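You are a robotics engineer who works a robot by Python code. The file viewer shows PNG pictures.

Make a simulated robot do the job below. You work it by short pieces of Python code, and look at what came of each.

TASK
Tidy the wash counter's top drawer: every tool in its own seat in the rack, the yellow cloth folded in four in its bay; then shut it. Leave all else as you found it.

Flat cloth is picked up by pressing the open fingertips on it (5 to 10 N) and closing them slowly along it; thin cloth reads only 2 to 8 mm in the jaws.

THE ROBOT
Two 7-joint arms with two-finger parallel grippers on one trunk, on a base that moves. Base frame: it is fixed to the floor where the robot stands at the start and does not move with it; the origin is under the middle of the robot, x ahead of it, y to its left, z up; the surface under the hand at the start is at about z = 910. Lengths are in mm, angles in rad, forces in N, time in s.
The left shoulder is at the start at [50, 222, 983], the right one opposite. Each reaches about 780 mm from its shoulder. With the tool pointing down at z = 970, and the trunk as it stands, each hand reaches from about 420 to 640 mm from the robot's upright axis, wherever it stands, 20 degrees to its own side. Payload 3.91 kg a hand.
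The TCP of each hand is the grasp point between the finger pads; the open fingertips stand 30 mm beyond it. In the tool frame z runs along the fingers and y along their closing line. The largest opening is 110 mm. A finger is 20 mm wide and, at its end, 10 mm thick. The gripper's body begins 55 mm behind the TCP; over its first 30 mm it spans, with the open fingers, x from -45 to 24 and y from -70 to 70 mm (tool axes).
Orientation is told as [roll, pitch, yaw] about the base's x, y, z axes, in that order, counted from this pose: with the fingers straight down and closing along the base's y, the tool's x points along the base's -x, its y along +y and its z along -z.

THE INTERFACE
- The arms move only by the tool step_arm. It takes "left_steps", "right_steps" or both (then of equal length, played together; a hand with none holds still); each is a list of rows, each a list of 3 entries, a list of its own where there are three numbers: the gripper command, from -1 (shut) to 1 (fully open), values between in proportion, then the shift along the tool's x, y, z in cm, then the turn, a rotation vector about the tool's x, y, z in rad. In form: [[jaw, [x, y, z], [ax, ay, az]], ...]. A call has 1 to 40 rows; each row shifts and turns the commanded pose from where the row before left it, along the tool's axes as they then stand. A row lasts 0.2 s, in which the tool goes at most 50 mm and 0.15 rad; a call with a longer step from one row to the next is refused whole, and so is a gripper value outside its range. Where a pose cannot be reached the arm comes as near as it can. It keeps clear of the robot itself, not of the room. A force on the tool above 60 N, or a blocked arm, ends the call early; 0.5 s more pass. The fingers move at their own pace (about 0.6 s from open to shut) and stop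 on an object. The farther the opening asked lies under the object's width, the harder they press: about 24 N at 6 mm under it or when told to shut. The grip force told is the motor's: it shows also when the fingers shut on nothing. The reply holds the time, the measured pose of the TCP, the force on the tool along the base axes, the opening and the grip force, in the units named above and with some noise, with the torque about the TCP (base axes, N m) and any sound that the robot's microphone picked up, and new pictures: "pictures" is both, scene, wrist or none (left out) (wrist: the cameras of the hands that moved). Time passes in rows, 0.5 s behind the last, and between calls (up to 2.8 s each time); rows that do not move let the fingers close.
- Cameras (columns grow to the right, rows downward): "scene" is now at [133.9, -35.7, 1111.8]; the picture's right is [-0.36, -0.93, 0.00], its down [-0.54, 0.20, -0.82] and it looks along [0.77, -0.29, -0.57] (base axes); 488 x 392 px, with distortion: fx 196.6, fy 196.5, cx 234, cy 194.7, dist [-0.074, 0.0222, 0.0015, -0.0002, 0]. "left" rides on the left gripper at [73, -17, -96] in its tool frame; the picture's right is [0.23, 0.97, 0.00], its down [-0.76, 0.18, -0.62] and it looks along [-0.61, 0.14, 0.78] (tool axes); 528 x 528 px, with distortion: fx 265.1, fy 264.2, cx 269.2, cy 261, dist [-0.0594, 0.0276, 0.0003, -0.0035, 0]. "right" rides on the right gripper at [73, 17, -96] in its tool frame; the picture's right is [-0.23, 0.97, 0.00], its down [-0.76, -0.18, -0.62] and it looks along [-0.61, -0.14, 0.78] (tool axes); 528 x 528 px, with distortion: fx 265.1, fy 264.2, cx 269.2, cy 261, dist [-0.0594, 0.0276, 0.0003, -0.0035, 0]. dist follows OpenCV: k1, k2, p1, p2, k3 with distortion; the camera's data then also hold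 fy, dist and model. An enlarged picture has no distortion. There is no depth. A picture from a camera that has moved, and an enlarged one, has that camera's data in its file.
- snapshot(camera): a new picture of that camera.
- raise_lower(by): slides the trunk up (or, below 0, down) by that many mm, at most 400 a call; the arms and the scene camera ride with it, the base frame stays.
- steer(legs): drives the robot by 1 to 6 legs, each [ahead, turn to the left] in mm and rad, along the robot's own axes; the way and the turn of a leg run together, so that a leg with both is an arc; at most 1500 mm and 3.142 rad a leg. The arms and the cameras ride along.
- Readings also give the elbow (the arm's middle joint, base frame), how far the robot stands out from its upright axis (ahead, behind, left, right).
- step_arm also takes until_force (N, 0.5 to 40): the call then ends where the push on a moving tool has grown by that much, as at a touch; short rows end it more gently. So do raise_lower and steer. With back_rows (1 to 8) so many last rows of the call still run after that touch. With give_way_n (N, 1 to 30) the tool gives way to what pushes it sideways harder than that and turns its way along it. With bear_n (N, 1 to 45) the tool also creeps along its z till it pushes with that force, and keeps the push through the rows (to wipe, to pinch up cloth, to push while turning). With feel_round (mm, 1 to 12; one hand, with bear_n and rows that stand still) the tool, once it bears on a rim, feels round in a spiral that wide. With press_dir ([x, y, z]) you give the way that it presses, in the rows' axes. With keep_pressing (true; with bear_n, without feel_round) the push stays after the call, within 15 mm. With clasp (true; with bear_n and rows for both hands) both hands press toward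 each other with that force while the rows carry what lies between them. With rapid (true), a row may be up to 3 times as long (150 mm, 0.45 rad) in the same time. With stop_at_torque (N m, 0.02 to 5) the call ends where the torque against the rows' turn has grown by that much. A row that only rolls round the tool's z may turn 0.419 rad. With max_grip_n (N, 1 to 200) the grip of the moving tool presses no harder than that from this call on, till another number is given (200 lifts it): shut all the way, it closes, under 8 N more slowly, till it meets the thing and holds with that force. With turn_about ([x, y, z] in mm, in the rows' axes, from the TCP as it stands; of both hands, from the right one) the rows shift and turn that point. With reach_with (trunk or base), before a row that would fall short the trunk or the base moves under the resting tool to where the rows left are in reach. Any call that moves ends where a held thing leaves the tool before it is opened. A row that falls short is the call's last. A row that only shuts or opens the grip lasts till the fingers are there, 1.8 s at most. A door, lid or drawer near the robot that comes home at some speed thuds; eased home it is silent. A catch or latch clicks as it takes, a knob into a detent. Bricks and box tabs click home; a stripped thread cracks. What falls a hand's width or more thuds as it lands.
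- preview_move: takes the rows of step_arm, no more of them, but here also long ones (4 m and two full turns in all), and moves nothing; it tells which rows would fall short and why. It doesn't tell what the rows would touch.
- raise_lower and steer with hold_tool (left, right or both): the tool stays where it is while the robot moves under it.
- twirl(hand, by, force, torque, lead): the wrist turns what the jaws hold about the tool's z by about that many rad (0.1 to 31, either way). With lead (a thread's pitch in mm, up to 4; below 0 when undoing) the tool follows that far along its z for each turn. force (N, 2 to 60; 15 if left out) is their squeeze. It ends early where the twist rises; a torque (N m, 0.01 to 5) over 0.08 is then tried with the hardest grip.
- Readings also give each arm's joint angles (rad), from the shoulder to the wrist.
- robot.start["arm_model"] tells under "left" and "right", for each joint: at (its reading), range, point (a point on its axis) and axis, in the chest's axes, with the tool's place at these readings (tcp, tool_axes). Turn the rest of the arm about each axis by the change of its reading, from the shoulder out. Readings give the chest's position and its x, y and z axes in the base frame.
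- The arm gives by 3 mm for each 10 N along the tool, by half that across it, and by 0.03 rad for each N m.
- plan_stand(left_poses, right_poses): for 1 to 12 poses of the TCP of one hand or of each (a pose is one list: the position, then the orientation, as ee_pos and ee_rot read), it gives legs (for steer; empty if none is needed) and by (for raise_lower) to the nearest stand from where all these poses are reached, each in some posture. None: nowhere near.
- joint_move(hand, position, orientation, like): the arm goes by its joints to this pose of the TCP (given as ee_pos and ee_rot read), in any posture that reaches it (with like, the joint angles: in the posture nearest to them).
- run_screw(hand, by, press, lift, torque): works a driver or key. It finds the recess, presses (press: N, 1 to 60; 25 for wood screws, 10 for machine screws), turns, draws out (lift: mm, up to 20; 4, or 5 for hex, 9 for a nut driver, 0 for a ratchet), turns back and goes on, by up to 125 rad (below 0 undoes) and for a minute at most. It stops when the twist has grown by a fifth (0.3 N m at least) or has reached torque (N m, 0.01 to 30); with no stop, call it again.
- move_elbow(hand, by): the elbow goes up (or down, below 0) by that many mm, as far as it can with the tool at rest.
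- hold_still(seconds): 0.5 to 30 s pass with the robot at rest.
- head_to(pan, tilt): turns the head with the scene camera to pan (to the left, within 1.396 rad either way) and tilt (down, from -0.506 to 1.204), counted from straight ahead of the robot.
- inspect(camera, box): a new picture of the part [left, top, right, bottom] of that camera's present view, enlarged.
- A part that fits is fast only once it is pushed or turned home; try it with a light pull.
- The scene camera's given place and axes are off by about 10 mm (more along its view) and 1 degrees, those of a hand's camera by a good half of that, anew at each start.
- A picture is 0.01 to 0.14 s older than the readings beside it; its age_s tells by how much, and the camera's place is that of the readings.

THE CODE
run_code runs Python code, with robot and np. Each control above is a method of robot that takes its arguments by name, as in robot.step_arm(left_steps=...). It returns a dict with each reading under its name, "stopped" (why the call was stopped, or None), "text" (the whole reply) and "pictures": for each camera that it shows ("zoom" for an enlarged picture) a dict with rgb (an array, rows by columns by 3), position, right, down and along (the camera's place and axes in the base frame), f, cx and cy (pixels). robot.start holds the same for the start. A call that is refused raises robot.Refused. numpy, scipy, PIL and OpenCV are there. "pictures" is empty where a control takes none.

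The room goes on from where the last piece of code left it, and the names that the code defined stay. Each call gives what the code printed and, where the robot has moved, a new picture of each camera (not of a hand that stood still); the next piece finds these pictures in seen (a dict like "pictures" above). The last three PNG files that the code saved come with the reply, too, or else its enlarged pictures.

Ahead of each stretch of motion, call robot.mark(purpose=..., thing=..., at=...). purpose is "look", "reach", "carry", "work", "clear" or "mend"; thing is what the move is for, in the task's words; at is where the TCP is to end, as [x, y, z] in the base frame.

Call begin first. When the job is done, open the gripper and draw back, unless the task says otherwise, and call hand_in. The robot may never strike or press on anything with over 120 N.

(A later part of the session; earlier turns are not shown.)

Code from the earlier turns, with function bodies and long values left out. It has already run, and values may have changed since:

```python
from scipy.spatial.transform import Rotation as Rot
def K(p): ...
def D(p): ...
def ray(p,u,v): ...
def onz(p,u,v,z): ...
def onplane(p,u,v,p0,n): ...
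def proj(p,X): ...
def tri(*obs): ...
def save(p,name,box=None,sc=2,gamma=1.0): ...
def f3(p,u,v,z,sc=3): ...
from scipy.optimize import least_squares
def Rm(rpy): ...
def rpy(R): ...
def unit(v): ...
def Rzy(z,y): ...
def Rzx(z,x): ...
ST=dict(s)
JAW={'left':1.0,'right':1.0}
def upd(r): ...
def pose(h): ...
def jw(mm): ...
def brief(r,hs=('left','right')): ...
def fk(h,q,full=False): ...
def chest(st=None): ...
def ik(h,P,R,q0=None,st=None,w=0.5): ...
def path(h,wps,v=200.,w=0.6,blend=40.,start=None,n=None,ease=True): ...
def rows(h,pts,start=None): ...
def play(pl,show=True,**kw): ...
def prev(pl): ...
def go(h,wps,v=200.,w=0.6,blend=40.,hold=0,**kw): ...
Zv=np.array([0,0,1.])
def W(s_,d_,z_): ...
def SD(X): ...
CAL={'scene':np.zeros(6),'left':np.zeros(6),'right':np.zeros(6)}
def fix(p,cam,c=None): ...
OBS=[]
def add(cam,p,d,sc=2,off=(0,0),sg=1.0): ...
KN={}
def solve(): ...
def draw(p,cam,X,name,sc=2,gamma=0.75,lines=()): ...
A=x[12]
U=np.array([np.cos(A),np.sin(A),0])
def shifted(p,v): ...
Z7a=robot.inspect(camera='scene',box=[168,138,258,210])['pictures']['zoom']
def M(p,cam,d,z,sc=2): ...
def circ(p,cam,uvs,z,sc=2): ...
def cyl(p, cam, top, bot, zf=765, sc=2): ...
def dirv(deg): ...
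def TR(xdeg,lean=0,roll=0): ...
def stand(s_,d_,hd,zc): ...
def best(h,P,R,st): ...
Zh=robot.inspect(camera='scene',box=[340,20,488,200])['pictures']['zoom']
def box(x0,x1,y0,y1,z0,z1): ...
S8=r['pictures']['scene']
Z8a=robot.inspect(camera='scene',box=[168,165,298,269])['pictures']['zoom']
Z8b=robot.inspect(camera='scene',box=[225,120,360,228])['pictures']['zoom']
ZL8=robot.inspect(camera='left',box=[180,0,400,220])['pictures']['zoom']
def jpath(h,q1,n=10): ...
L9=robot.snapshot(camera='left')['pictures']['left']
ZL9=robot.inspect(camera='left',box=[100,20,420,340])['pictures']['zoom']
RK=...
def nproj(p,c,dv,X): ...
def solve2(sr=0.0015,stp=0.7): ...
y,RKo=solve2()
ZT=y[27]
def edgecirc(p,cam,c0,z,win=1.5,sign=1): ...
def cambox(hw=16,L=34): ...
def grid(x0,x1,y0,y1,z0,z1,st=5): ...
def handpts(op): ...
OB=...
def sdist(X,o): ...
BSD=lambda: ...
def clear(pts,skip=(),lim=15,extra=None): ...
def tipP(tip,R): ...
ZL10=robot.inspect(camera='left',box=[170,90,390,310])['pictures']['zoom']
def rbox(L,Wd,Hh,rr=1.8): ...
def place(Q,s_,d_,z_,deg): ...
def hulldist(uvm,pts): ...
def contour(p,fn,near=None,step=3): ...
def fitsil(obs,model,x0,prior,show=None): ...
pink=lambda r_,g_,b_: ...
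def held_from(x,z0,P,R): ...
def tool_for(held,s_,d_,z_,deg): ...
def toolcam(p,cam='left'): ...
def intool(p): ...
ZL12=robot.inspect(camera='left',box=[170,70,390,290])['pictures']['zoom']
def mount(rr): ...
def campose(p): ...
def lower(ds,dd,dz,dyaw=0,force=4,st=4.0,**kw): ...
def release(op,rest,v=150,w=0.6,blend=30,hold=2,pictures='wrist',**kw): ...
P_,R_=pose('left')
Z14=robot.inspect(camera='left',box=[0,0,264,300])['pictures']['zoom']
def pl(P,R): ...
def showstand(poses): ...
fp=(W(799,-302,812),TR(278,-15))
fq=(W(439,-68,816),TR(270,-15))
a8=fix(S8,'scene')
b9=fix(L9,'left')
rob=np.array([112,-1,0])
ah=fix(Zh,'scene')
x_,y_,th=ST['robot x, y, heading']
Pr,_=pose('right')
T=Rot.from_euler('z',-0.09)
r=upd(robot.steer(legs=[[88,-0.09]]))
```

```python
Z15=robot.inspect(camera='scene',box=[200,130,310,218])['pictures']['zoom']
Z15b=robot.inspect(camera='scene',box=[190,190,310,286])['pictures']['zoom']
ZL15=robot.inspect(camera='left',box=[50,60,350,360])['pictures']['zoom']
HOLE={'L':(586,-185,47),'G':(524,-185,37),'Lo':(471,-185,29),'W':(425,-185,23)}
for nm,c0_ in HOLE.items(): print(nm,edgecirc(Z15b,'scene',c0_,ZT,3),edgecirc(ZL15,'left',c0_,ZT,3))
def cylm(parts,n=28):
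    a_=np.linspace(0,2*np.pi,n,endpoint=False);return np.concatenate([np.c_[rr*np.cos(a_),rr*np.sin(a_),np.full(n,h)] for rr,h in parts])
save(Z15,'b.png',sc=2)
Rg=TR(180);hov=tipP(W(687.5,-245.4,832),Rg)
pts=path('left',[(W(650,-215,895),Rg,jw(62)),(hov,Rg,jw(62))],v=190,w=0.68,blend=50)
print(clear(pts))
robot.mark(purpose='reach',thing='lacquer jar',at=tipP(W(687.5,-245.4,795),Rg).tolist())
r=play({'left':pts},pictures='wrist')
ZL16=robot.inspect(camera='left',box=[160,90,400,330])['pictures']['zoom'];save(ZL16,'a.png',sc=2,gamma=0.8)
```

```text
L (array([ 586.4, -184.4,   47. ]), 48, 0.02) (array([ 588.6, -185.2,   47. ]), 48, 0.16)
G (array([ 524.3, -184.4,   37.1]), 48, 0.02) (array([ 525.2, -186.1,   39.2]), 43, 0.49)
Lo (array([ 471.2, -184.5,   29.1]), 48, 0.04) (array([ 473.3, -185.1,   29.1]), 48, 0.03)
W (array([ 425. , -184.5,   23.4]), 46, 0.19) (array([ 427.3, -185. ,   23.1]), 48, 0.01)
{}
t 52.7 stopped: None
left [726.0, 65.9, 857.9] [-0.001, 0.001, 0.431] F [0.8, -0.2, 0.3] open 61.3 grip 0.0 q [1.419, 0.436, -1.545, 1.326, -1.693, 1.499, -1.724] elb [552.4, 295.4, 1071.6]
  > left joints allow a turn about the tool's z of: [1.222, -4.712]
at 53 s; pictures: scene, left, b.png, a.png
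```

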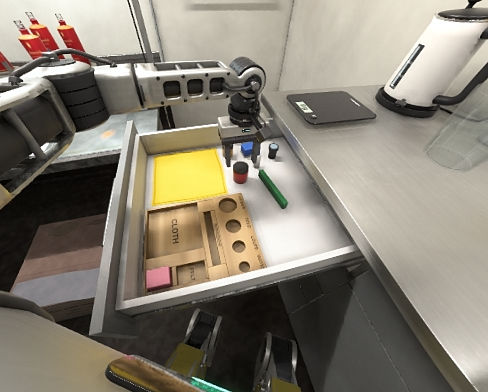

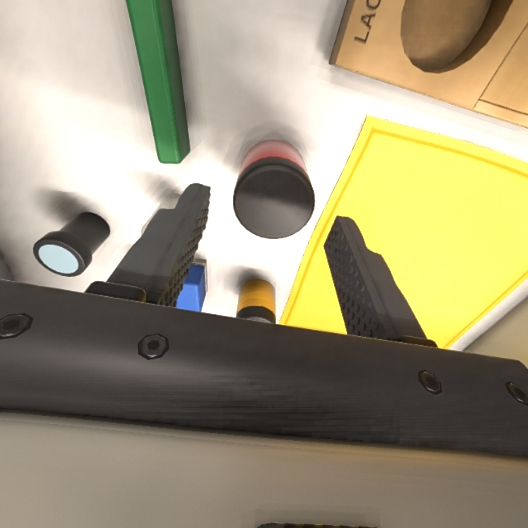

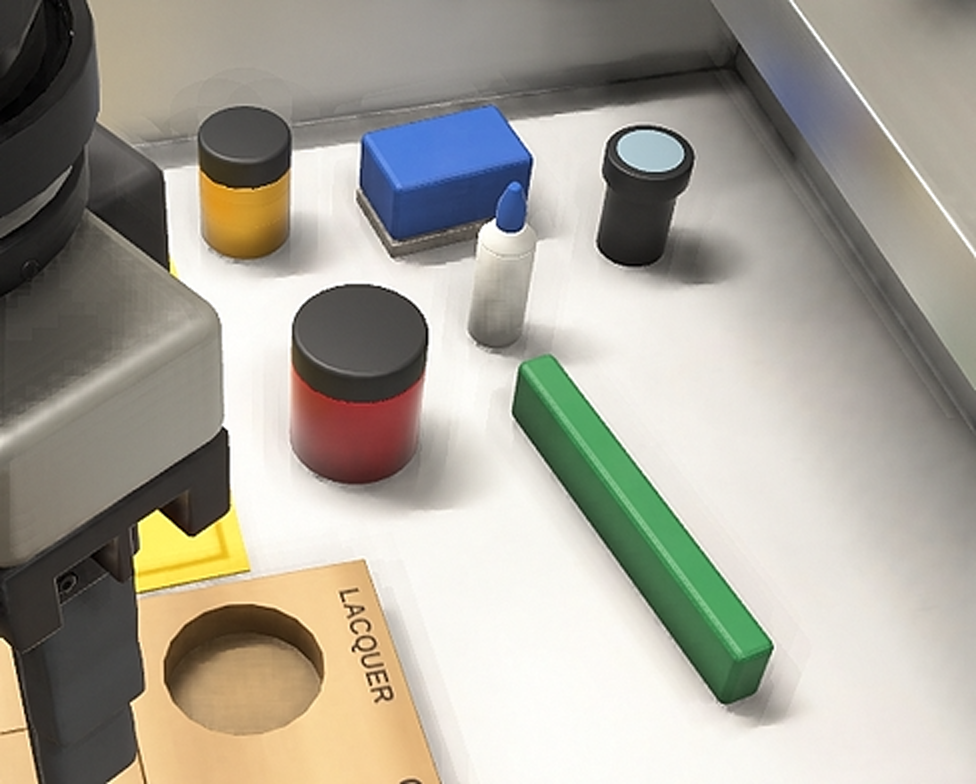

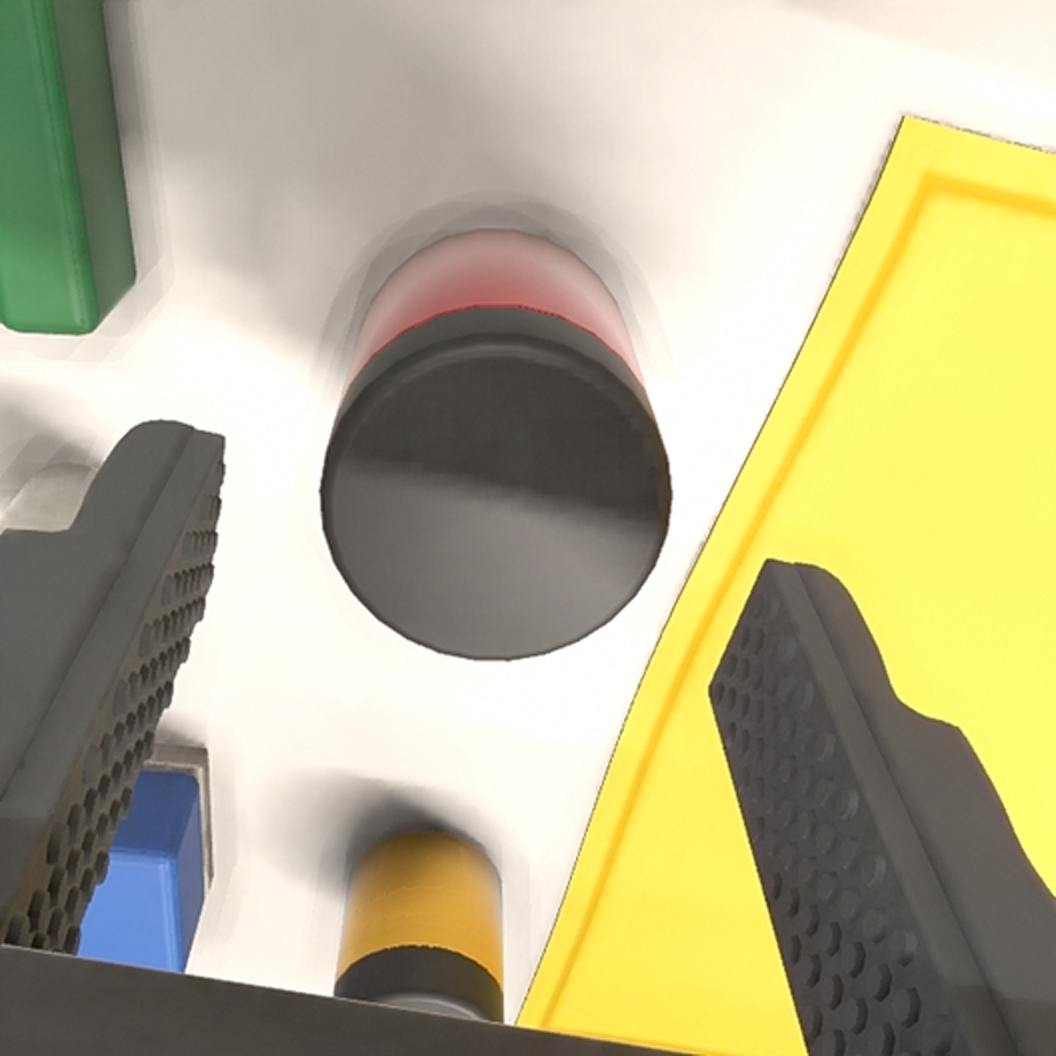

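```python
for p,cam in [(ZL9,'left'),(ZL15,'left'),(Z15b,'scene'),(Z8a,'scene')]:
    for nm,c0_ in HOLE.items():
        if (p is ZL15 and nm=='G') or (p is Z8a and nm=='W'): continue
        cc,_,_=edgecirc(p,cam,c0_,ZT,3);uv=proj(fix(p,cam),W(cc[0],cc[1],ZT))[0];OBS.append((cam,p,'h'+nm,uv[0],uv[1],0.5));RK['h'+nm]=c0_[:2]
add('left',ZL12,{'rub1':(713,433),'rub_nf':(386,354)},sg=1.5);RK['rub_nf']=(420,12)
add('left',Z14,{'rk_nb':(370,868),'bay_nb':(859,820),'felt2':(795,745),'felt1':(960,594),'felt_nf':(848,463)},sg=1.0)
# fingertip corners, seen in the tool frame
for i,(p,uvs,op) in enumerate([(ZL10,[(256,488),(738,598),(677,738)],49.6),(ZL16,[(224,436),(766,559),(709,689)],61.3)]):
    Pc,Rc=campose(p)
    for j,(uv,X) in enumerate(zip(uvs,[(9.2,-op/2,30),(9.2,op/2+0.7,30),(-9.2,op/2+0.7,30)])):
        KN['ft%d%d'%(i,j)]=Pc+Rc@np.array(X);add('left',p,{'ft%d%d'%(i,j):uv},sg=2)
OBS[:]=[o_ for o_ in OBS if o_[2] not in('la','lb','lc','ld','le','lf','lg','rub_nb')];RK.pop('rub_nb')
x=y[:27].copy();y,RKo=solve2(sr=0.002,stp=0.9)
CAL['scene']=y[:6].copy();CAL['left']=y[6:12].copy();ZT=y[27]
notbg=lambda r_,g_,b_:((r_+g_+b_)<420)|((r_-g_>22)&(r_-b_<110))
cl=contour(ZL16,notbg,(250,250))
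xl=fitsil([(ZL16,'left',cl,1)],lambda x:place(cylm([(x[2]/2-1,0),(x[2]/2,1),(x[2]/2,x[3]-1.5),(x[2]/2-1.5,x[3])]),x[0],x[1],x[4],0),[688,-245,44,50,765],[9,9,0.1,5,2],'a.png')
print(SD(campose(ZL16)[0]),SD(pose('left')[0]))
```

```text
scene [1.28, 1.31, 0.04] [-1.   5.2 18.8] left [0.62, -0.07, -0.28] [-0.3  3.2 12.5]
24.689112601674225 [ 528.4  198.4 -375.7  805.3  660.4  515.   391.   908.8 -414.5  917.1 -374.4  909.1  350.9  733.5  785.2]
sd left [0.12, 0.13, 0.13] [0.6 0.6 0.8] zt 0.988320943520108 pt [1.  0.9 0.9 0.8]
{'rk_fb': array([ 618.3, -229.8]), 'bay_fb': array([ 613.5, -110. ]), 'bay_nb': array([ 486.6, -109.7]), 'j1': array([ 614.1, -149.7]), 'j2': array([ 579.9, -149.8]), 'j3': array([ 579.5, -110.6]), 'j4': array([ 441.8, -149.7]), 'j5': array([ 441.7, -110.4]), 'slot1': array([ 579.6, -121.7]), 'slot2': array([ 579.5, -138.4]), 'felt2': array([ 458.7, -106. ]), 'felt1': array([458.3, -46.9]), 'rub2': array([458.6, -38.3]), 'rub1': array([458.1,  11.2]), 'bay_ff': array([614.3,  14.9]), 'bay_nf': array([486.6,  14.7]), 'slot3': array([ 441.9, -138.5]), 'slot4': array([ 441.7, -121.3]), 'rk_nb': array([ 403.2, -229.5]), 'felt_nf': array([420.7, -47. ]), 'hL': array([ 586.9, -185. ]), 'hG': array([ 524.9, -184.9]), 'hLo': array([ 471.9, -185. ]), 'hW': array([ 425.8, -184.9]), 'rub_nf': array([420.1,  11.1])}
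[('scene', 2, 'lt-0', [-1.7, -0.4]), ('left', 4, 'n1', [0.6, 1.9]), ('scene', 3, 'slot4', [1.8, 0.1])]
view offsets [('scene', [0.1, -0.4, 0.1], [-0.1, 0.0, -0.4]), ('scene', [-0.2, 0.4, -0.5], [0.0, -0.1, 0.0]), ('scene', [0.1, 0.3, 0.2], [-0.2, -0.1, 0.0]), ('scene', [0.3, -0.1, 0.3], [0.1, 0.4, 0.1]), ('left', [0.0, 1.1, -0.9], [0.6, 0.6, 0.1]), ('left', [-0.3, -0.9, -0.3], [-0.2, -0.0, 0.0]), ('left', [0.3, 1.9, 1.7], [0.6, -0.3, -0.3]), ('scene', [-0.0, -0.1, 0.0], [0.1, -0.1, -0.0]), ('left', [-0.3, 0.6, 0.5], [0.3, 0.1, 0.1]), ('left', [0.1, -1.1, -0.5], [-1.5, 0.0, -0.4]), ('left', [1.1, -0.7, -0.4], [-0.6, -0.6, -0.5]), ('scene', [0.0, 0.2, 0.1], [0.0, -0.1, 0.3]), ('left', [-0.4, 0.1, 0.1], [0.2, 0.5, 0.1]), ('left', [0.1, -0.6, 0.2], [-0.0, -0.1, -0.4]), ('left', [-0.1, -0.0, -0.2], [-0.0, 0.1, 0.7]), ('left', [0.0, -0.0, -0.2], [-0.0, -0.0, 0.8])]
[686.2, -244.16, 44.0, 72.62, 744.45] [0.49]
[ 688.4 -245.3  857.8] [ 687.1 -243.4  857.9]
at 53 s; pictures: a.png
```

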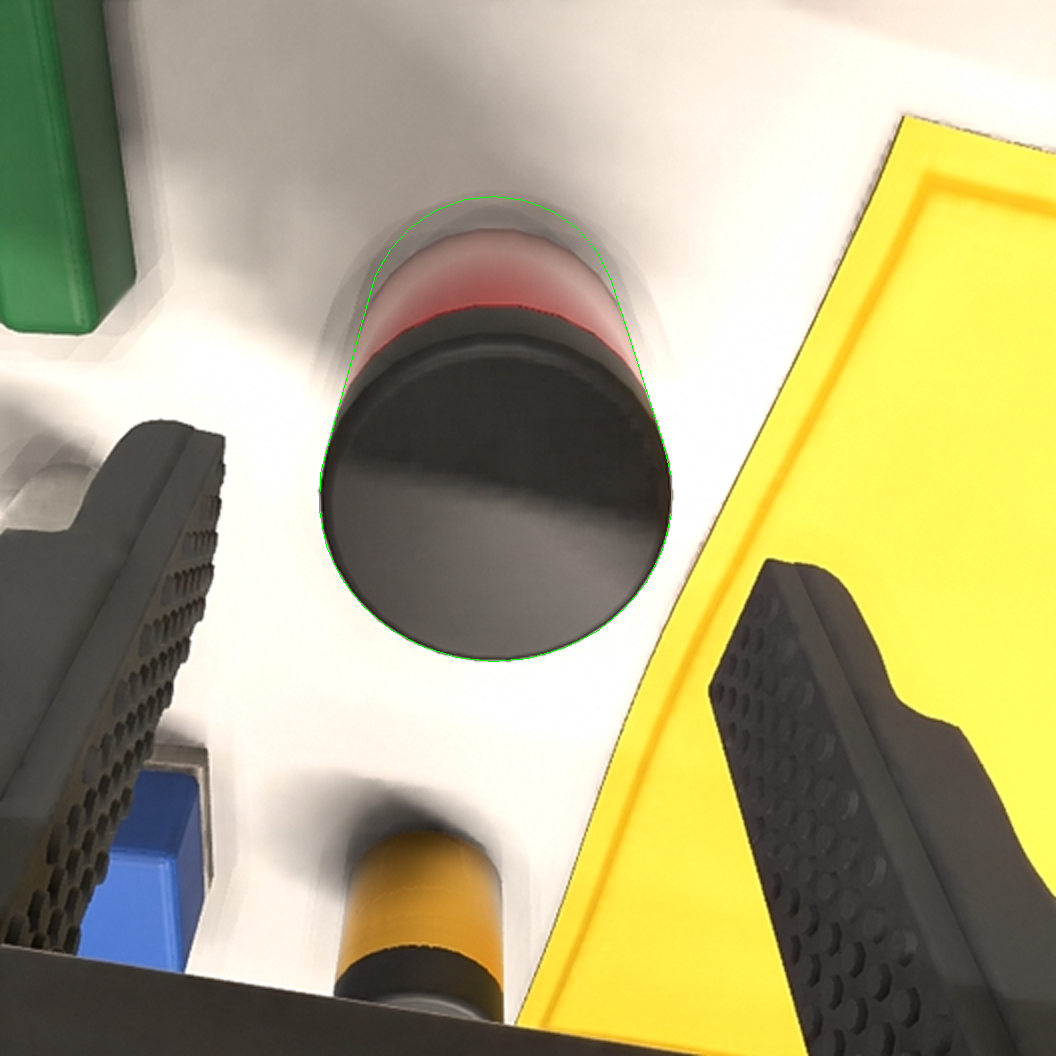

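```python
def grip(ds,dd,dz,op,n=15,R=None,v=70):
    P,R_=pose('left');R=R_ if R is None else R;Pg=P+W(ds,dd,dz)
    pts=path('left',[(Pg,R,jw(op))],v=v)+[(Pg,R,-1.0)]
    return play({'left':pts},max_grip_n=n,pictures='wrist')
r=grip(-1.8,0.7,-32,56)
OB.pop('lacq')
Pg,Rg=pose('left');print(SD(Pg),SD(campose(r['pictures']['left'])[0]))
if r['stopped'] is None and 40<r['left_opening']<47:
    Ph=Pg+W(586.9-686.8,-185+244.6,795-765)
    robot.mark(purpose='carry',thing='lacquer jar',at=(Ph-Zv*25).tolist())
    pts=path('left',[(Pg+Zv*42,None,-1),(Ph+Zv*14,None,-1),(Ph,None,-1)],v=150,blend=22)
    r=play({'left':pts},pictures='wrist')
    ZL17=robot.inspect(camera='left',box=[170,90,390,310])['pictures']['zoom'];save(ZL17,'a.png',sc=2,gamma=0.7)
```

```text
t 54.9 stopped: None
left [723.7, 65.6, 827.5] [-0.001, 0.001, 0.431] F [0.2, -1.0, 0.2] open 43.0 grip 13.9 q [1.368, 0.426, -1.567, 1.307, -1.726, 1.443, -1.728] elb [549.8, 292.7, 1058.8]
  > left joints allow a turn about the tool's z of: [1.222, -4.712]
[ 684.9 -242.7  827.5] [ 686.5 -245.6  827.2]
t 56.9 stopped: None
left [608.5, 78.0, 856.9] [-0.001, 0.003, 0.431] F [0.8, 0.3, -0.6] open 43.0 grip 14.5 q [1.405, 0.656, -1.59, 1.906, -1.731, 1.499, -1.36] elb [526.8, 358.2, 1070.2]
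  > left joints allow a turn about the tool's z of: [1.571, -4.363]
at 57 s; pictures: scene, left, a.png
```

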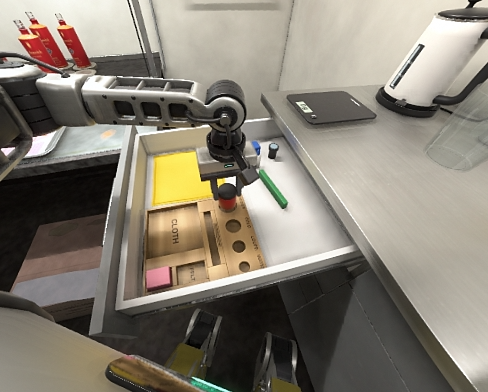

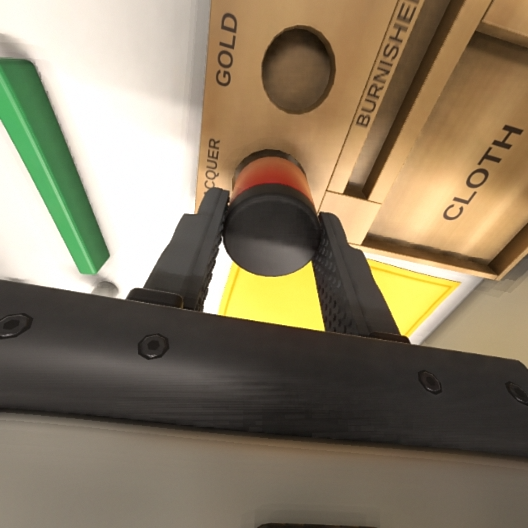

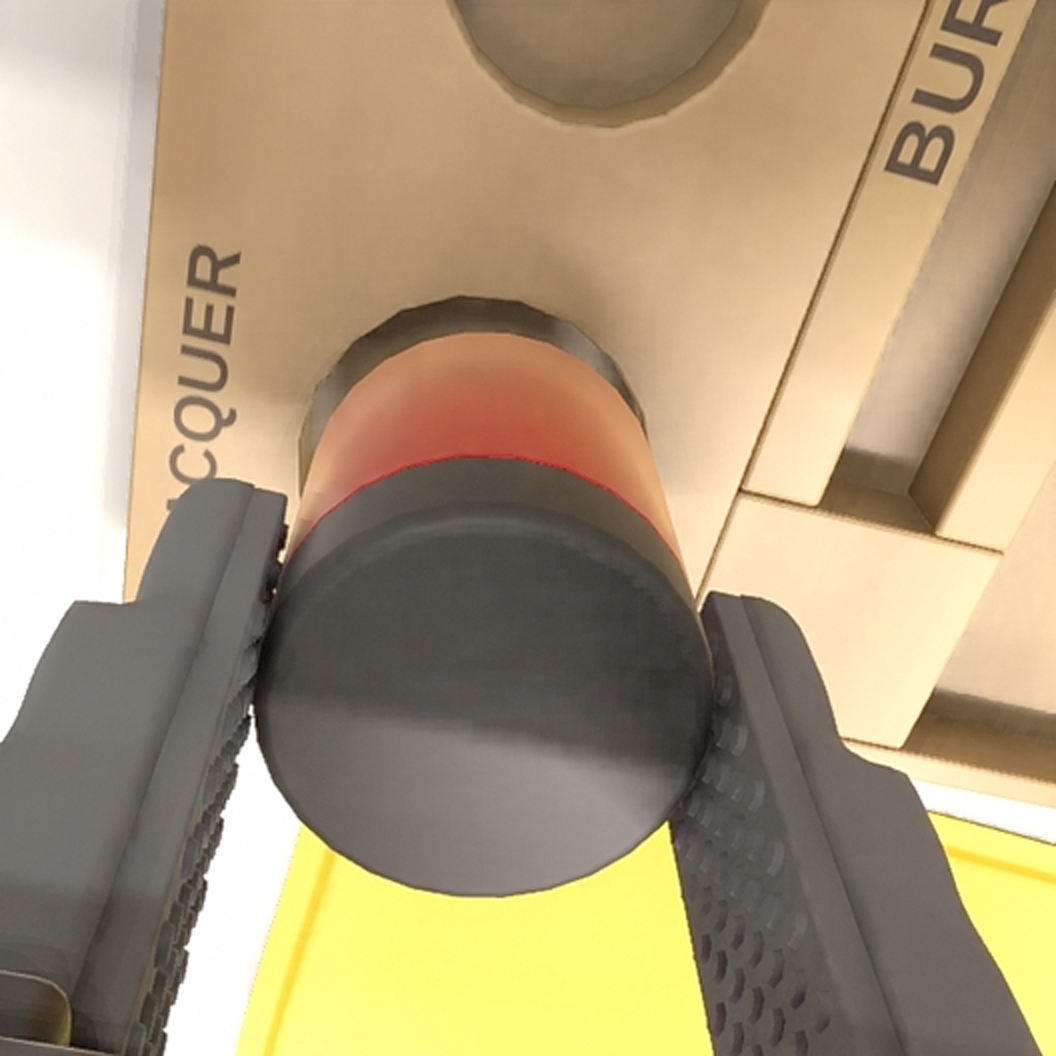

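```python
def circD(p,uvs,z,Dm,c0_,cam='left',sc=2):
    q=fix(p,cam);X=np.array([SD(onz(q,(u+.5)/sc-.5,(v+.5)/sc-.5,z))[:2] for u,v in uvs])
    o=least_squares(lambda c:np.linalg.norm(X-c,axis=1)-Dm/2,np.array(c0_,float));return o.x,round(float(np.abs(o.fun).max()),2)
hole=circD(ZL17,[(299,445),(318,385),(352,343),(400,311),(465,296),(530,305),(580,330),(620,375),(643,415)],ZT,47,(587,-185))
foot=circD(ZL17,[(330,417),(360,378),(410,346),(480,331),(545,341),(600,372),(635,415)],795.5,44,(587,-185))
top=circD(ZL17,[(256,700),(280,790),(350,860),(480,896),(600,872),(670,822),(713,690)],845.5,44,(587,-185))
print(hole,foot,top,SD(campose(ZL17)[0]),SD(pose('left')[0]))
M(ZL17,'left',{'j2':(741,490),'j3':(1004,552),'slot1':(936,537),'slot2':(818,506),'bay_fb':(901,748)},ZT)
```

```text
(array([ 587. , -183.6]), 0.31) (array([ 586.4, -182.5]), 0.14) (array([ 587. , -182.2]), 0.25) [ 586.  -183.1  857.6] [ 585.4 -183.3  856.9]
j2 [ 580.2 -147.9  785.2]; j3 [ 580.2 -108.8  785.2]; slot1 [ 580.3 -119.1  785.2]; slot2 [ 579.9 -136.8  785.2]; bay_fb [ 614.1 -108.4  785.2];
at 57 s; pictures: none, as the robot has not moved
```

```python
z0=pose('left')[0][2]
r=lower(0.4,-1.2,28)
print('down',z0-pose('left')[0][2],campose(ZL17)[0][2]-campose(r['pictures']['left'])[0][2])
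```

```text
t 59.0 stopped: stopped in row 7 (left hand): the force on the tool changed by as much as was asked; the commanded pose now lies on the row's line, as far along as the tool got
left [609.6, 77.4, 831.8] [-0.001, 0.001, 0.431] F [-1.0, 0.6, 1.6] open 43.0 grip 13.9 q [1.36, 0.642, -1.618, 1.874, -1.782, 1.456, -1.37] elb [527.3, 354.3, 1060.2]
  > left joints allow a turn about the tool's z of: [1.571, -4.538]
  > stopped in row 7 (left hand): the force on the tool changed by as much as was asked; the commanded pose now lies on the row's line, as far along as the tool got
down 25.100000000000023 25.758777430334476
at 59 s; pictures: scene, left
```

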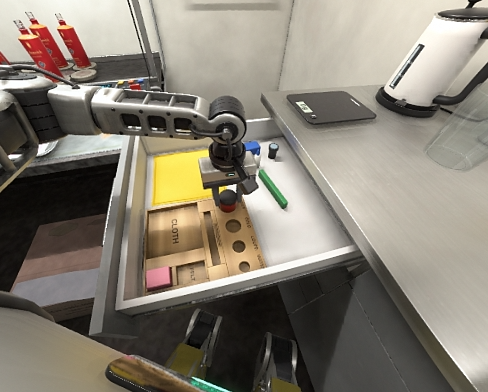

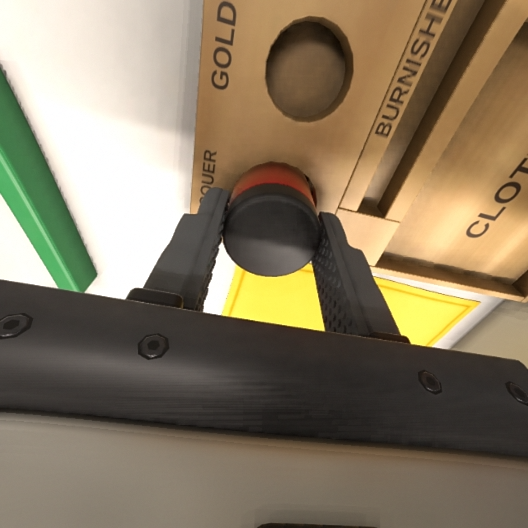

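```python
ZF=765.0
def fitpts(obs,model,x0,prior,show=None):
    return fitsil([(p,cam,(np.array(c,float)+.5)/2-.5+0,w_) for p,cam,c,w_ in obs],model,x0,prior,show)
wm=lambda x:place(cylm([(10,0),(10,x[2])]),x[0],x[1],ZF,0)
xw=fitpts([(Z15,'scene',[(469,325),(472,290),(476,250),(480,341),(497,347),(515,342),(525,325),(531,285),(536,248)],1),(Z7a,'scene',[(438,270),(441,330),(446,392),(460,403),(480,408),(500,404),(513,390),(511,330),(508,268)],1)],wm,[729,-309,44],[9,9,1])
print('nozzle',SD(tri((fix(Z15,'scene'),514/2,183/2),(fix(ZL8,'left'),199/2,733/2))[0]),'shoulder',SD(onplane(fix(Z15,'scene'),506/2,260/2,W(xw[0]-10,0,0),U)))
print('loupe top',SD(tri((fix(Z15,'scene'),649/2,151/2),(fix(ZL8,'left'),199/2,763/2),(fix(seen['left'] if False else r['pictures']['scene'] if False else Z8b,'scene'),503/2,120/2))[0]))
lm=lambda x:place(cylm([(13,0),(x[3]/2,x[2]-10),(x[3]/2,x[2]-1)]),x[0],x[1],ZF,0)
xlo=fitpts([(Z15,'scene',[(597,240),(605,257),(630,266),(655,261),(606,150),(620,130),(650,125),(680,134),(694,158),(689,186)],1),(Z7a,'scene',[(587,293),(600,306),(625,310),(652,305),(668,291),(573,170),(590,150),(626,144),(662,150),(678,168),(678,198)],1)],lm,[763,-374.5,42,32],[9,9,3,3])
gm=lambda x:place(cylm([(17,0),(17,x[2]-1.5),(15.5,x[2])]),x[0],x[1],ZF,0)
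xg=fitpts([(Z15,'scene',[(201,235),(215,251),(246,257),(275,251),(290,235),(198,140),(212,114),(245,106),(278,114),(291,135)],1),(Z7a,'scene',[(93,345),(115,361),(151,366),(185,358),(205,338),(68,212),(85,188),(130,179),(172,185),(189,203)],1)],gm,[802,-233,43],[9,9,3])
green=lambda r_,g_,b_:(g_>r_*1.25)&(g_>b_*1.1)&(g_>30)
xb=fitsil([(Z15,'scene',contour(Z15,green),1),(Z8b,'scene',contour(Z8b,green),1),(Z7a,'scene',contour(Z7a,green),1)],lambda x:place(rbox(x[3],x[4],x[5]),x[0],x[1],ZF,x[2]),[622,-320,10.5,135,14,24],[9,9,9,5,2,5],'a.png')
print(SD(tri((fix(Z15,'scene'),649/2,151/2),(fix(Z7a,'scene'),625/2,164/2),(fix(ZL8,'left'),199/2,763/2))[0]))
```

```text
[728.11, -309.24, 44.0] [0.52, 0.22]
nozzle [ 724.6 -307.2  833.7] shoulder [ 718.1 -305.6  805.9]
loupe top [ 759.5 -372.7  810. ]
[761.12, -373.89, 44.02, 32.45] [0.26, 0.15]
[801.02, -232.8, 45.78] [0.43, 0.41]
[621.15, -319.6, 10.6, 134.18, 12.67, 25.93] [0.26, 0.21, 0.25]
[ 759.5 -372.7  809.9]
at 59 s; pictures: a.png
```

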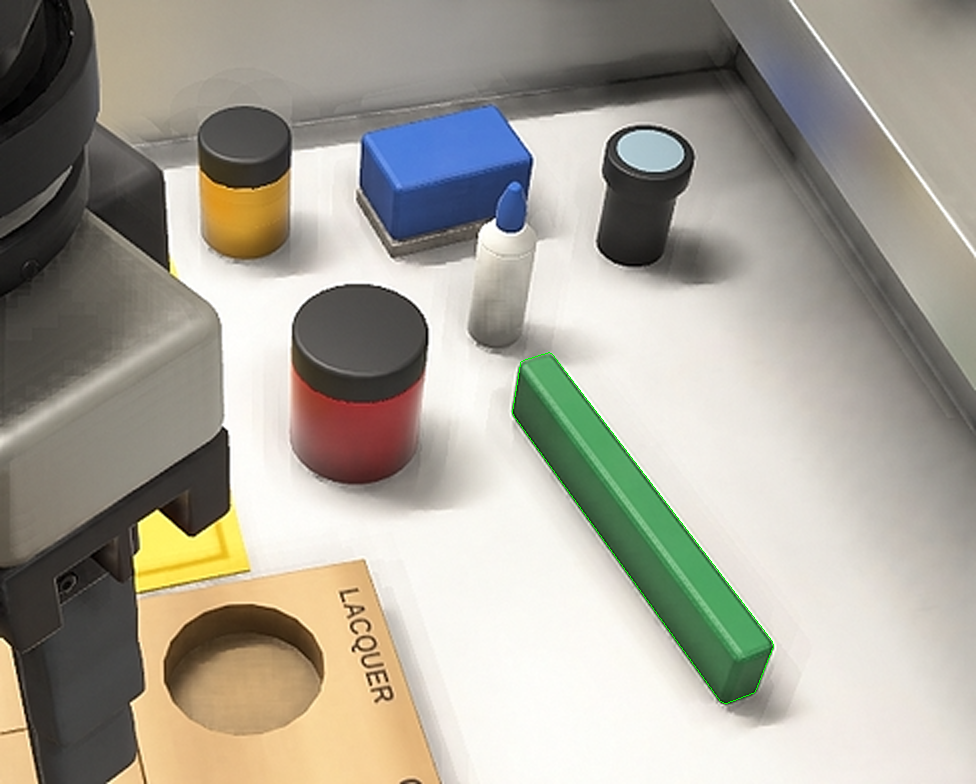

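```python
OB['lacq2']=('c',587,-185,22,821);OB['rubber']=('b',420,458,-37,10,770,801)
OB['water']=('c',727.5,-309,10,812);OB['nozzle']=('c',727.5,-309,4.5,834);OB['loupe']=('c',760.5,-373.5,16.3,810);OB['gold']=('c',801,-232.8,17,811)
P_,R_=pose('left');Rg=TR(180);Pg=tipP(W(727.5,-309,790),Rg)
JAW['left']=jw(53)
wps=[(P_+Zv*48,None,None),(tipP(W(700,-302,843),Rg),Rg,jw(42)),(tipP(W(727.5,-308,826),Rg),Rg,jw(42)),(Pg,Rg,jw(42))]
pts=[(P_,R_,jw(53))]*2+path('left',wps,v=130,blend=22)
print(clear(pts[2:]));prev({'left':pts})
```

```text
{('tip', 'lacq2'): 3.9, ('tip', 'nozzle'): 13.2, ('body', 'counter'): 9.0, ('tip', 'water'): 10.5, ('finger', 'water'): 11.0}
15 rows: every row is in reach
at 59 s; pictures: scene
```

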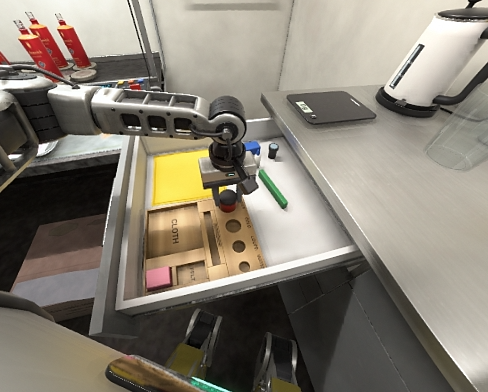

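```python
robot.mark(purpose='clear',thing='lacquer jar',at=(P_+Zv*38).tolist())
r=release(53,[(P_+Zv*38,None,None)],pictures='none')
robot.mark(purpose='reach',thing='water bottle',at=Pg.tolist())
pts=path('left',wps[1:],v=140,blend=25);print(clear(pts))
r=play({'left':pts},pictures='wrist')
ZL18=robot.inspect(camera='left',box=[170,110,390,330])['pictures']['zoom'];save(ZL18,'a.png',sc=2,gamma=0.8)
print(SD(pose('left')[0]),SD(campose(ZL18)[0]))
```

```text
t 60.7 stopped: None
left [610.2, 75.9, 870.9] [-0.003, 0.001, 0.431] F [-0.7, 0.5, 0.2] open 53.3 grip 0.0 q [1.424, 0.648, -1.567, 1.902, -1.707, 1.525, -1.361] elb [531.4, 349.9, 1076.7]
  > left joints allow a turn about the tool's z of: [1.571, -4.363]
{('tip', 'nozzle'): 13.0, ('tip', 'water'): 10.8, ('body', 'counter'): 9.0, ('finger', 'water'): 11.0}
t 63.1 stopped: None
left [791.4, 23.7, 818.8] [0.002, 0.003, 0.429] F [-0.3, 0.2, -0.4] open 42.4 grip 0.1 q [1.379, 0.082, -1.562, 0.675, -1.686, 1.421, -2.019] elb [559.6, 191.8, 1057.2]
  > left joints allow a turn about the tool's z of: [0.873, -5.061]
[ 728.9 -309.1  818.8] [ 730.1 -310.6  818.9]
at 63 s; pictures: scene, left, a.png
```

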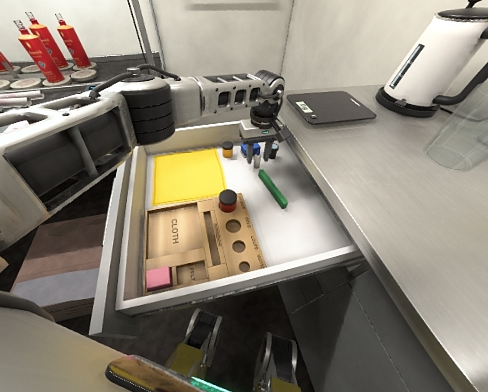

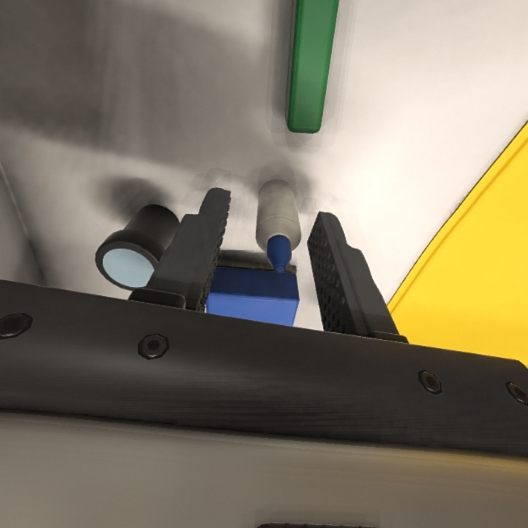

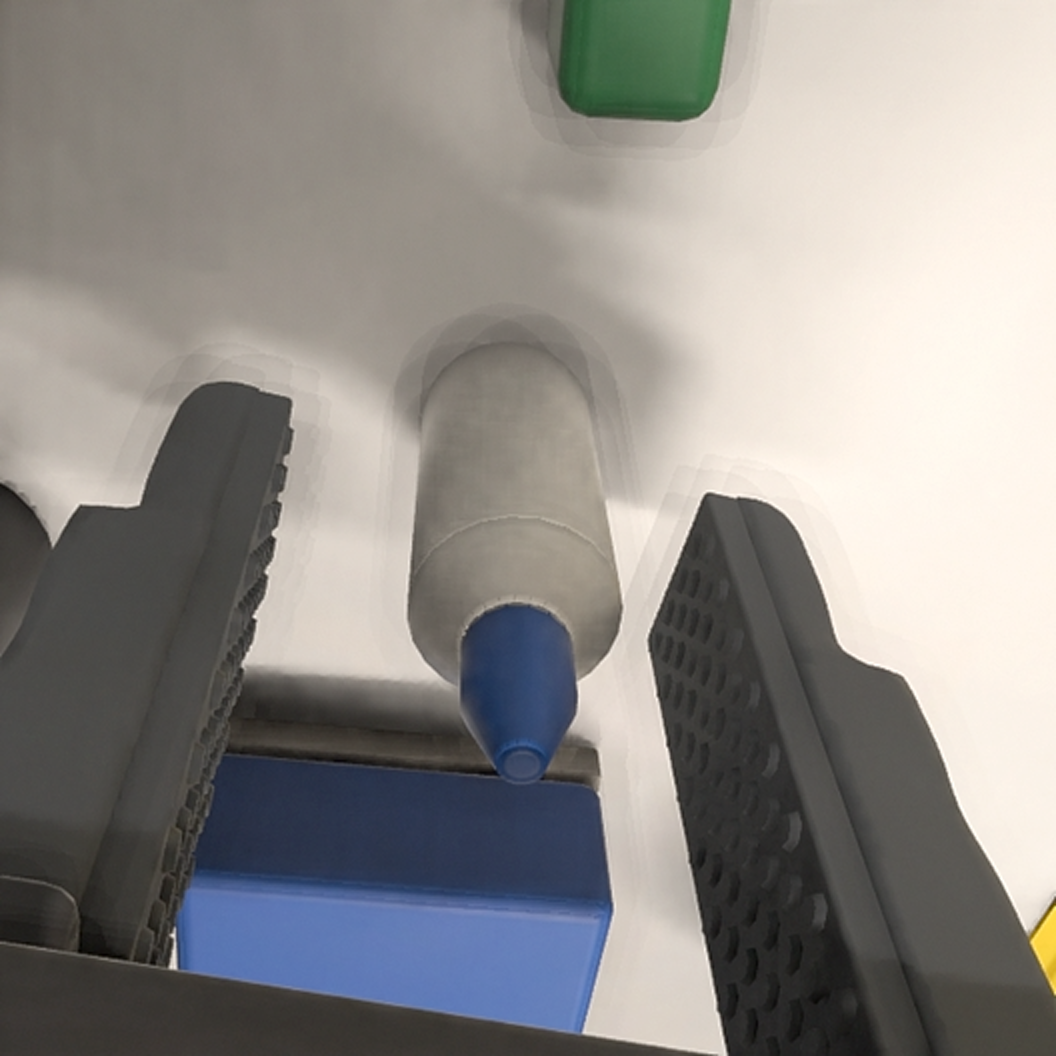

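```python
foot=circD(ZL18,[(424,400),(445,365),(475,347),(505,341),(540,348),(570,370),(590,405)],ZF,20,(728,-309))
sh=circ(ZL18,'left',[(412,572),(450,533),(515,516),(580,540),(614,578),(622,610),(410,615),(440,675),(590,672)],807)
Pc,Rc=campose(ZL18);print(foot,sh,SD(Pc))
dlt=np.clip(foot[0]-SD(Pc)[:2],-4,4);print(dlt)
P_,R_=pose('left');Pg=P_+W(dlt[0],dlt[1],0)
r=play({'left':[(Pg,R_,jw(32)),(Pg,R_,-1.0)]},max_grip_n=10,pictures='wrist')
ZL19=robot.inspect(camera='left',box=[170,110,390,330])['pictures']['zoom'];save(ZL19,'a.png',sc=2,gamma=0.8)
```

```text
(array([ 727.9, -307.5]), 0.38) (array([ 728.7, -307.5,   20.4]), 0.4) [ 730.1 -310.6  818.9]
[-2.2  3.1]
t 64.8 stopped: None
left [787.7, 26.7, 819.3] [0.002, 0.001, 0.429] F [-0.3, 0.4, 0.0] open 19.2 grip 8.9 q [1.379, 0.11, -1.564, 0.726, -1.689, 1.419, -1.995] elb [560.2, 200.5, 1057.5]
  > left joints allow a turn about the tool's z of: [0.873, -5.061]
at 65 s; pictures: scene, left, a.png
```

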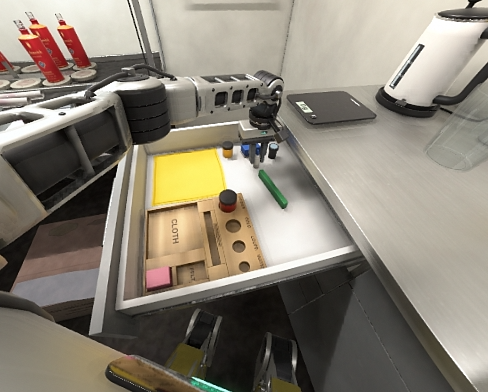

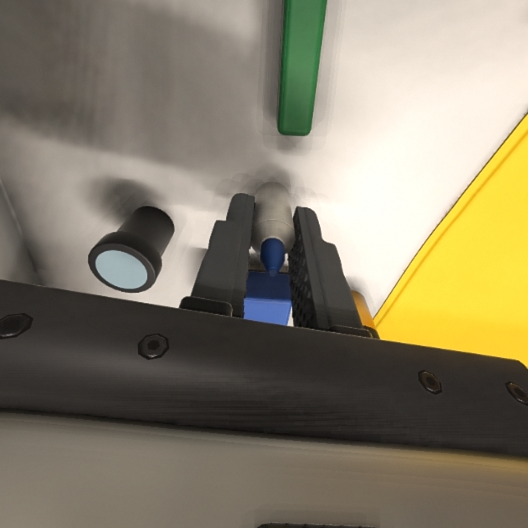

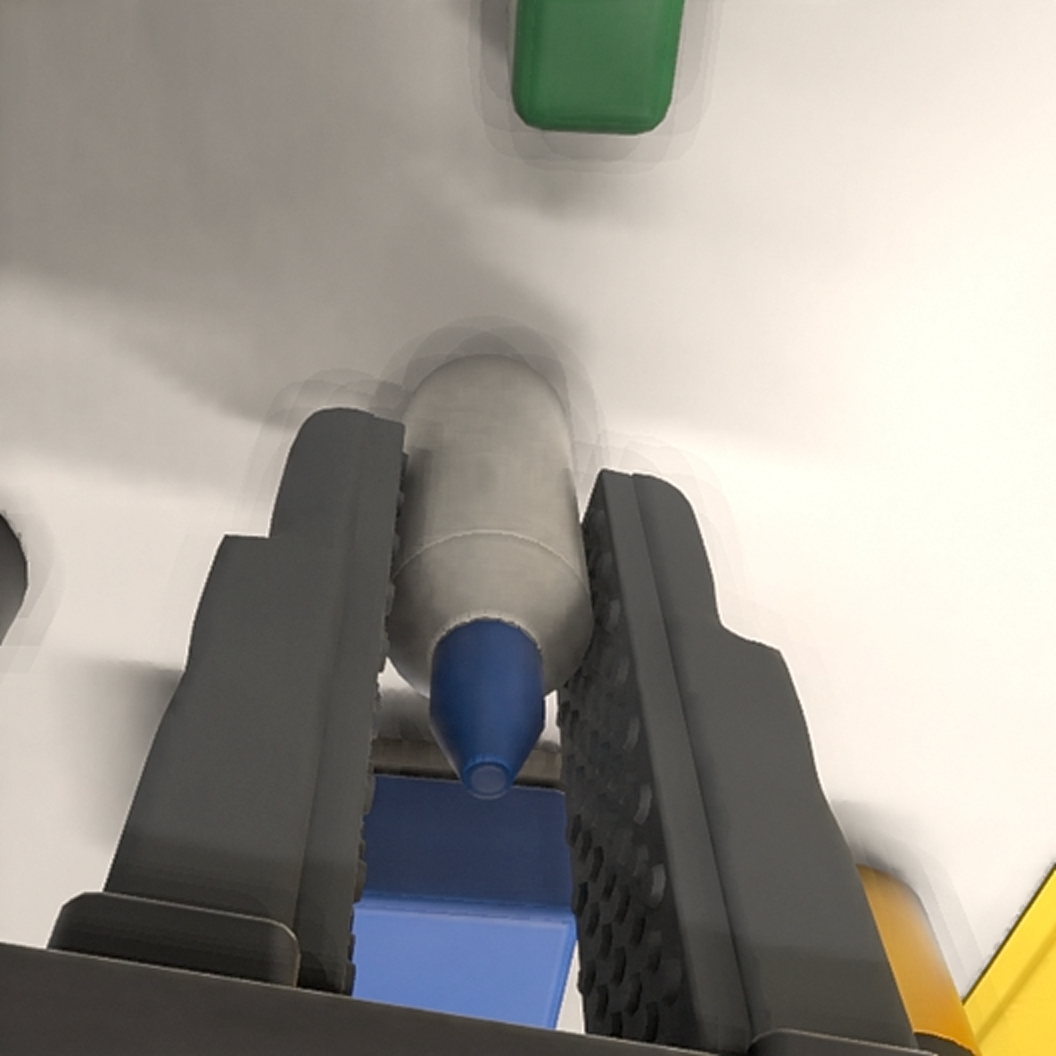

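```python
foot=circD(ZL19,[(405,412),(425,380),(455,361),(490,354),(520,361),(550,385),(568,420)],ZF,20,(728,-309))
Pc,Rc=campose(ZL19);off=Rc.T@(W(*foot[0],ZF)-Pc);print(foot,off)
OB.pop('water');OB.pop('nozzle')
Pg,Rg=pose('left');Rh=TR(213);Ph=W(425.8,-185,794.5)-Rh@off
pts=path('left',[(Pg+W(-5,8,42),None,-1),(Ph+W(25,-12,20),Rh,-1),(Ph,Rh,-1)],v=190,blend=30)
print(clear(pts,extra=cylm([(10,0)])+off));prev({'left':pts})
robot.mark(purpose='carry',thing='water bottle',at=(Ph-Zv*25).tolist())
r=play({'left':pts},pictures='wrist')
ZL20=robot.inspect(camera='left',box=[200,130,350,280])['pictures']['zoom'];save(ZL20,'a.png',sc=2,gamma=0.7)
```

```text
(array([ 727.5, -304.6]), 0.15) [ 0.1  0.9 53.3]
{('held', 'rack'): 8.0}
12 rows: every row is in reach
t 67.6 stopped: None
left [462.0, 7.0, 848.1] [0.0, 0.002, 1.007] F [0.1, 0.2, -0.1] open 19.2 grip 7.9 q [1.307, 0.396, -1.634, 2.236, -1.862, 1.59, -0.199] elb [545.6, 284.5, 1037.5]
  > left joints allow a turn about the tool's z of: [2.793, -3.316]
at 68 s; pictures: scene, left, a.png
```

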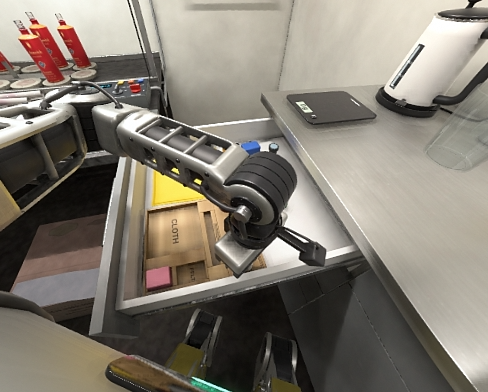

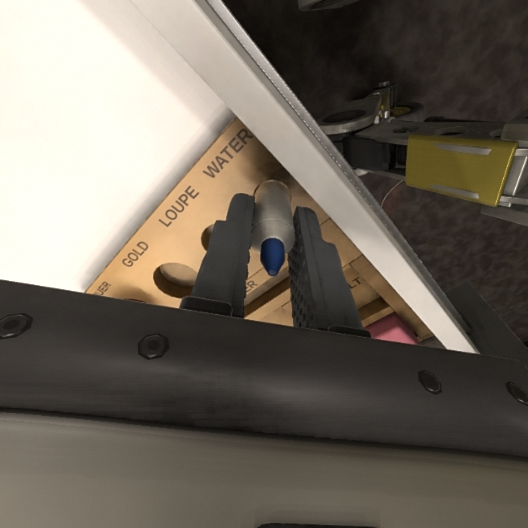

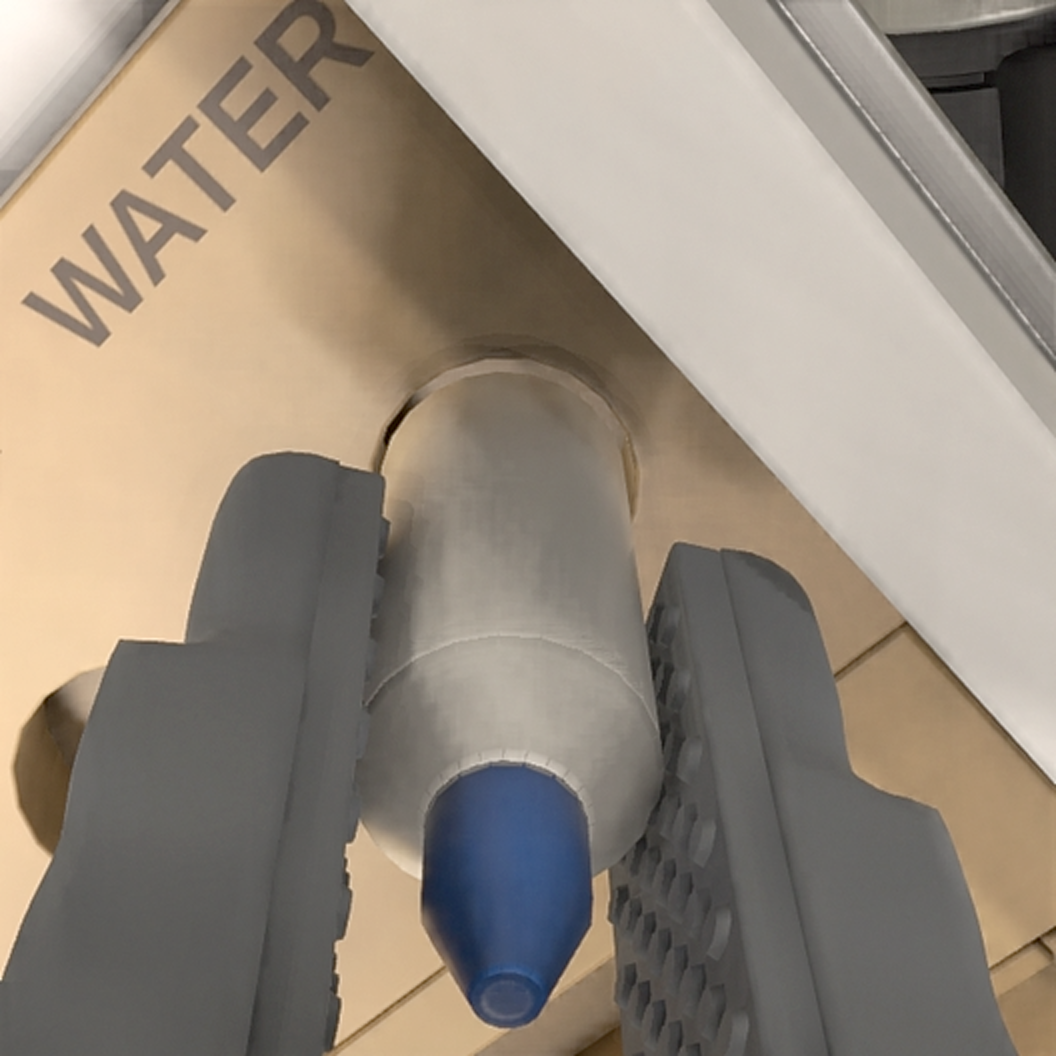

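```python
Pc,Rc=campose(ZL20);zf=(Pc+Rc@off)[2]
hole=circD(ZL20,[(378,468),(388,425),(415,392),(450,369),(497,358),(545,365),(585,385),(620,425),(637,465),(636,505)],ZT,23,(426,-185))
foot=circD(ZL20,[(392,440),(415,405),(455,380),(500,371),(545,379),(585,402),(615,445)],zf+0.5,20,(426,-185))
print(hole,foot,SD(Pc+Rc@off))
d_=hole[0]-foot[0];print(d_)
if np.abs(d_).max()<4:
    z0=pose('left')[0][2]
    r=lower(d_[0],d_[1],zf-767,force=3.5)
    print('down',z0-pose('left')[0][2],Pc[2]-campose(r['pictures']['left'])[0][2])
```

```text
(array([ 427.2, -183.2]), 0.2) (array([ 424.7, -186.5]), 0.12) [ 424.8 -186.1  794.5]
[2.5 3.3]
t 69.7 stopped: stopped in row 7 (left hand): the force on the tool changed by as much as was asked; the commanded pose now lies on the row's line, as far along as the tool got
left [464.0, 12.8, 823.4] [0.0, 0.002, 1.004] F [0.0, -0.5, -0.2] open 19.2 grip 7.8 q [1.267, 0.419, -1.682, 2.217, -1.934, 1.552, -0.225] elb [542.8, 291.9, 1024.0]
  > left joints allow a turn about the tool's z of: [2.793, -3.491]
  > stopped in row 7 (left hand): the force on the tool changed by as much as was asked; the commanded pose now lies on the row's line, as far along as the tool got
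down 24.700000000000045 23.75427755087469
at 70 s; pictures: scene, left
```

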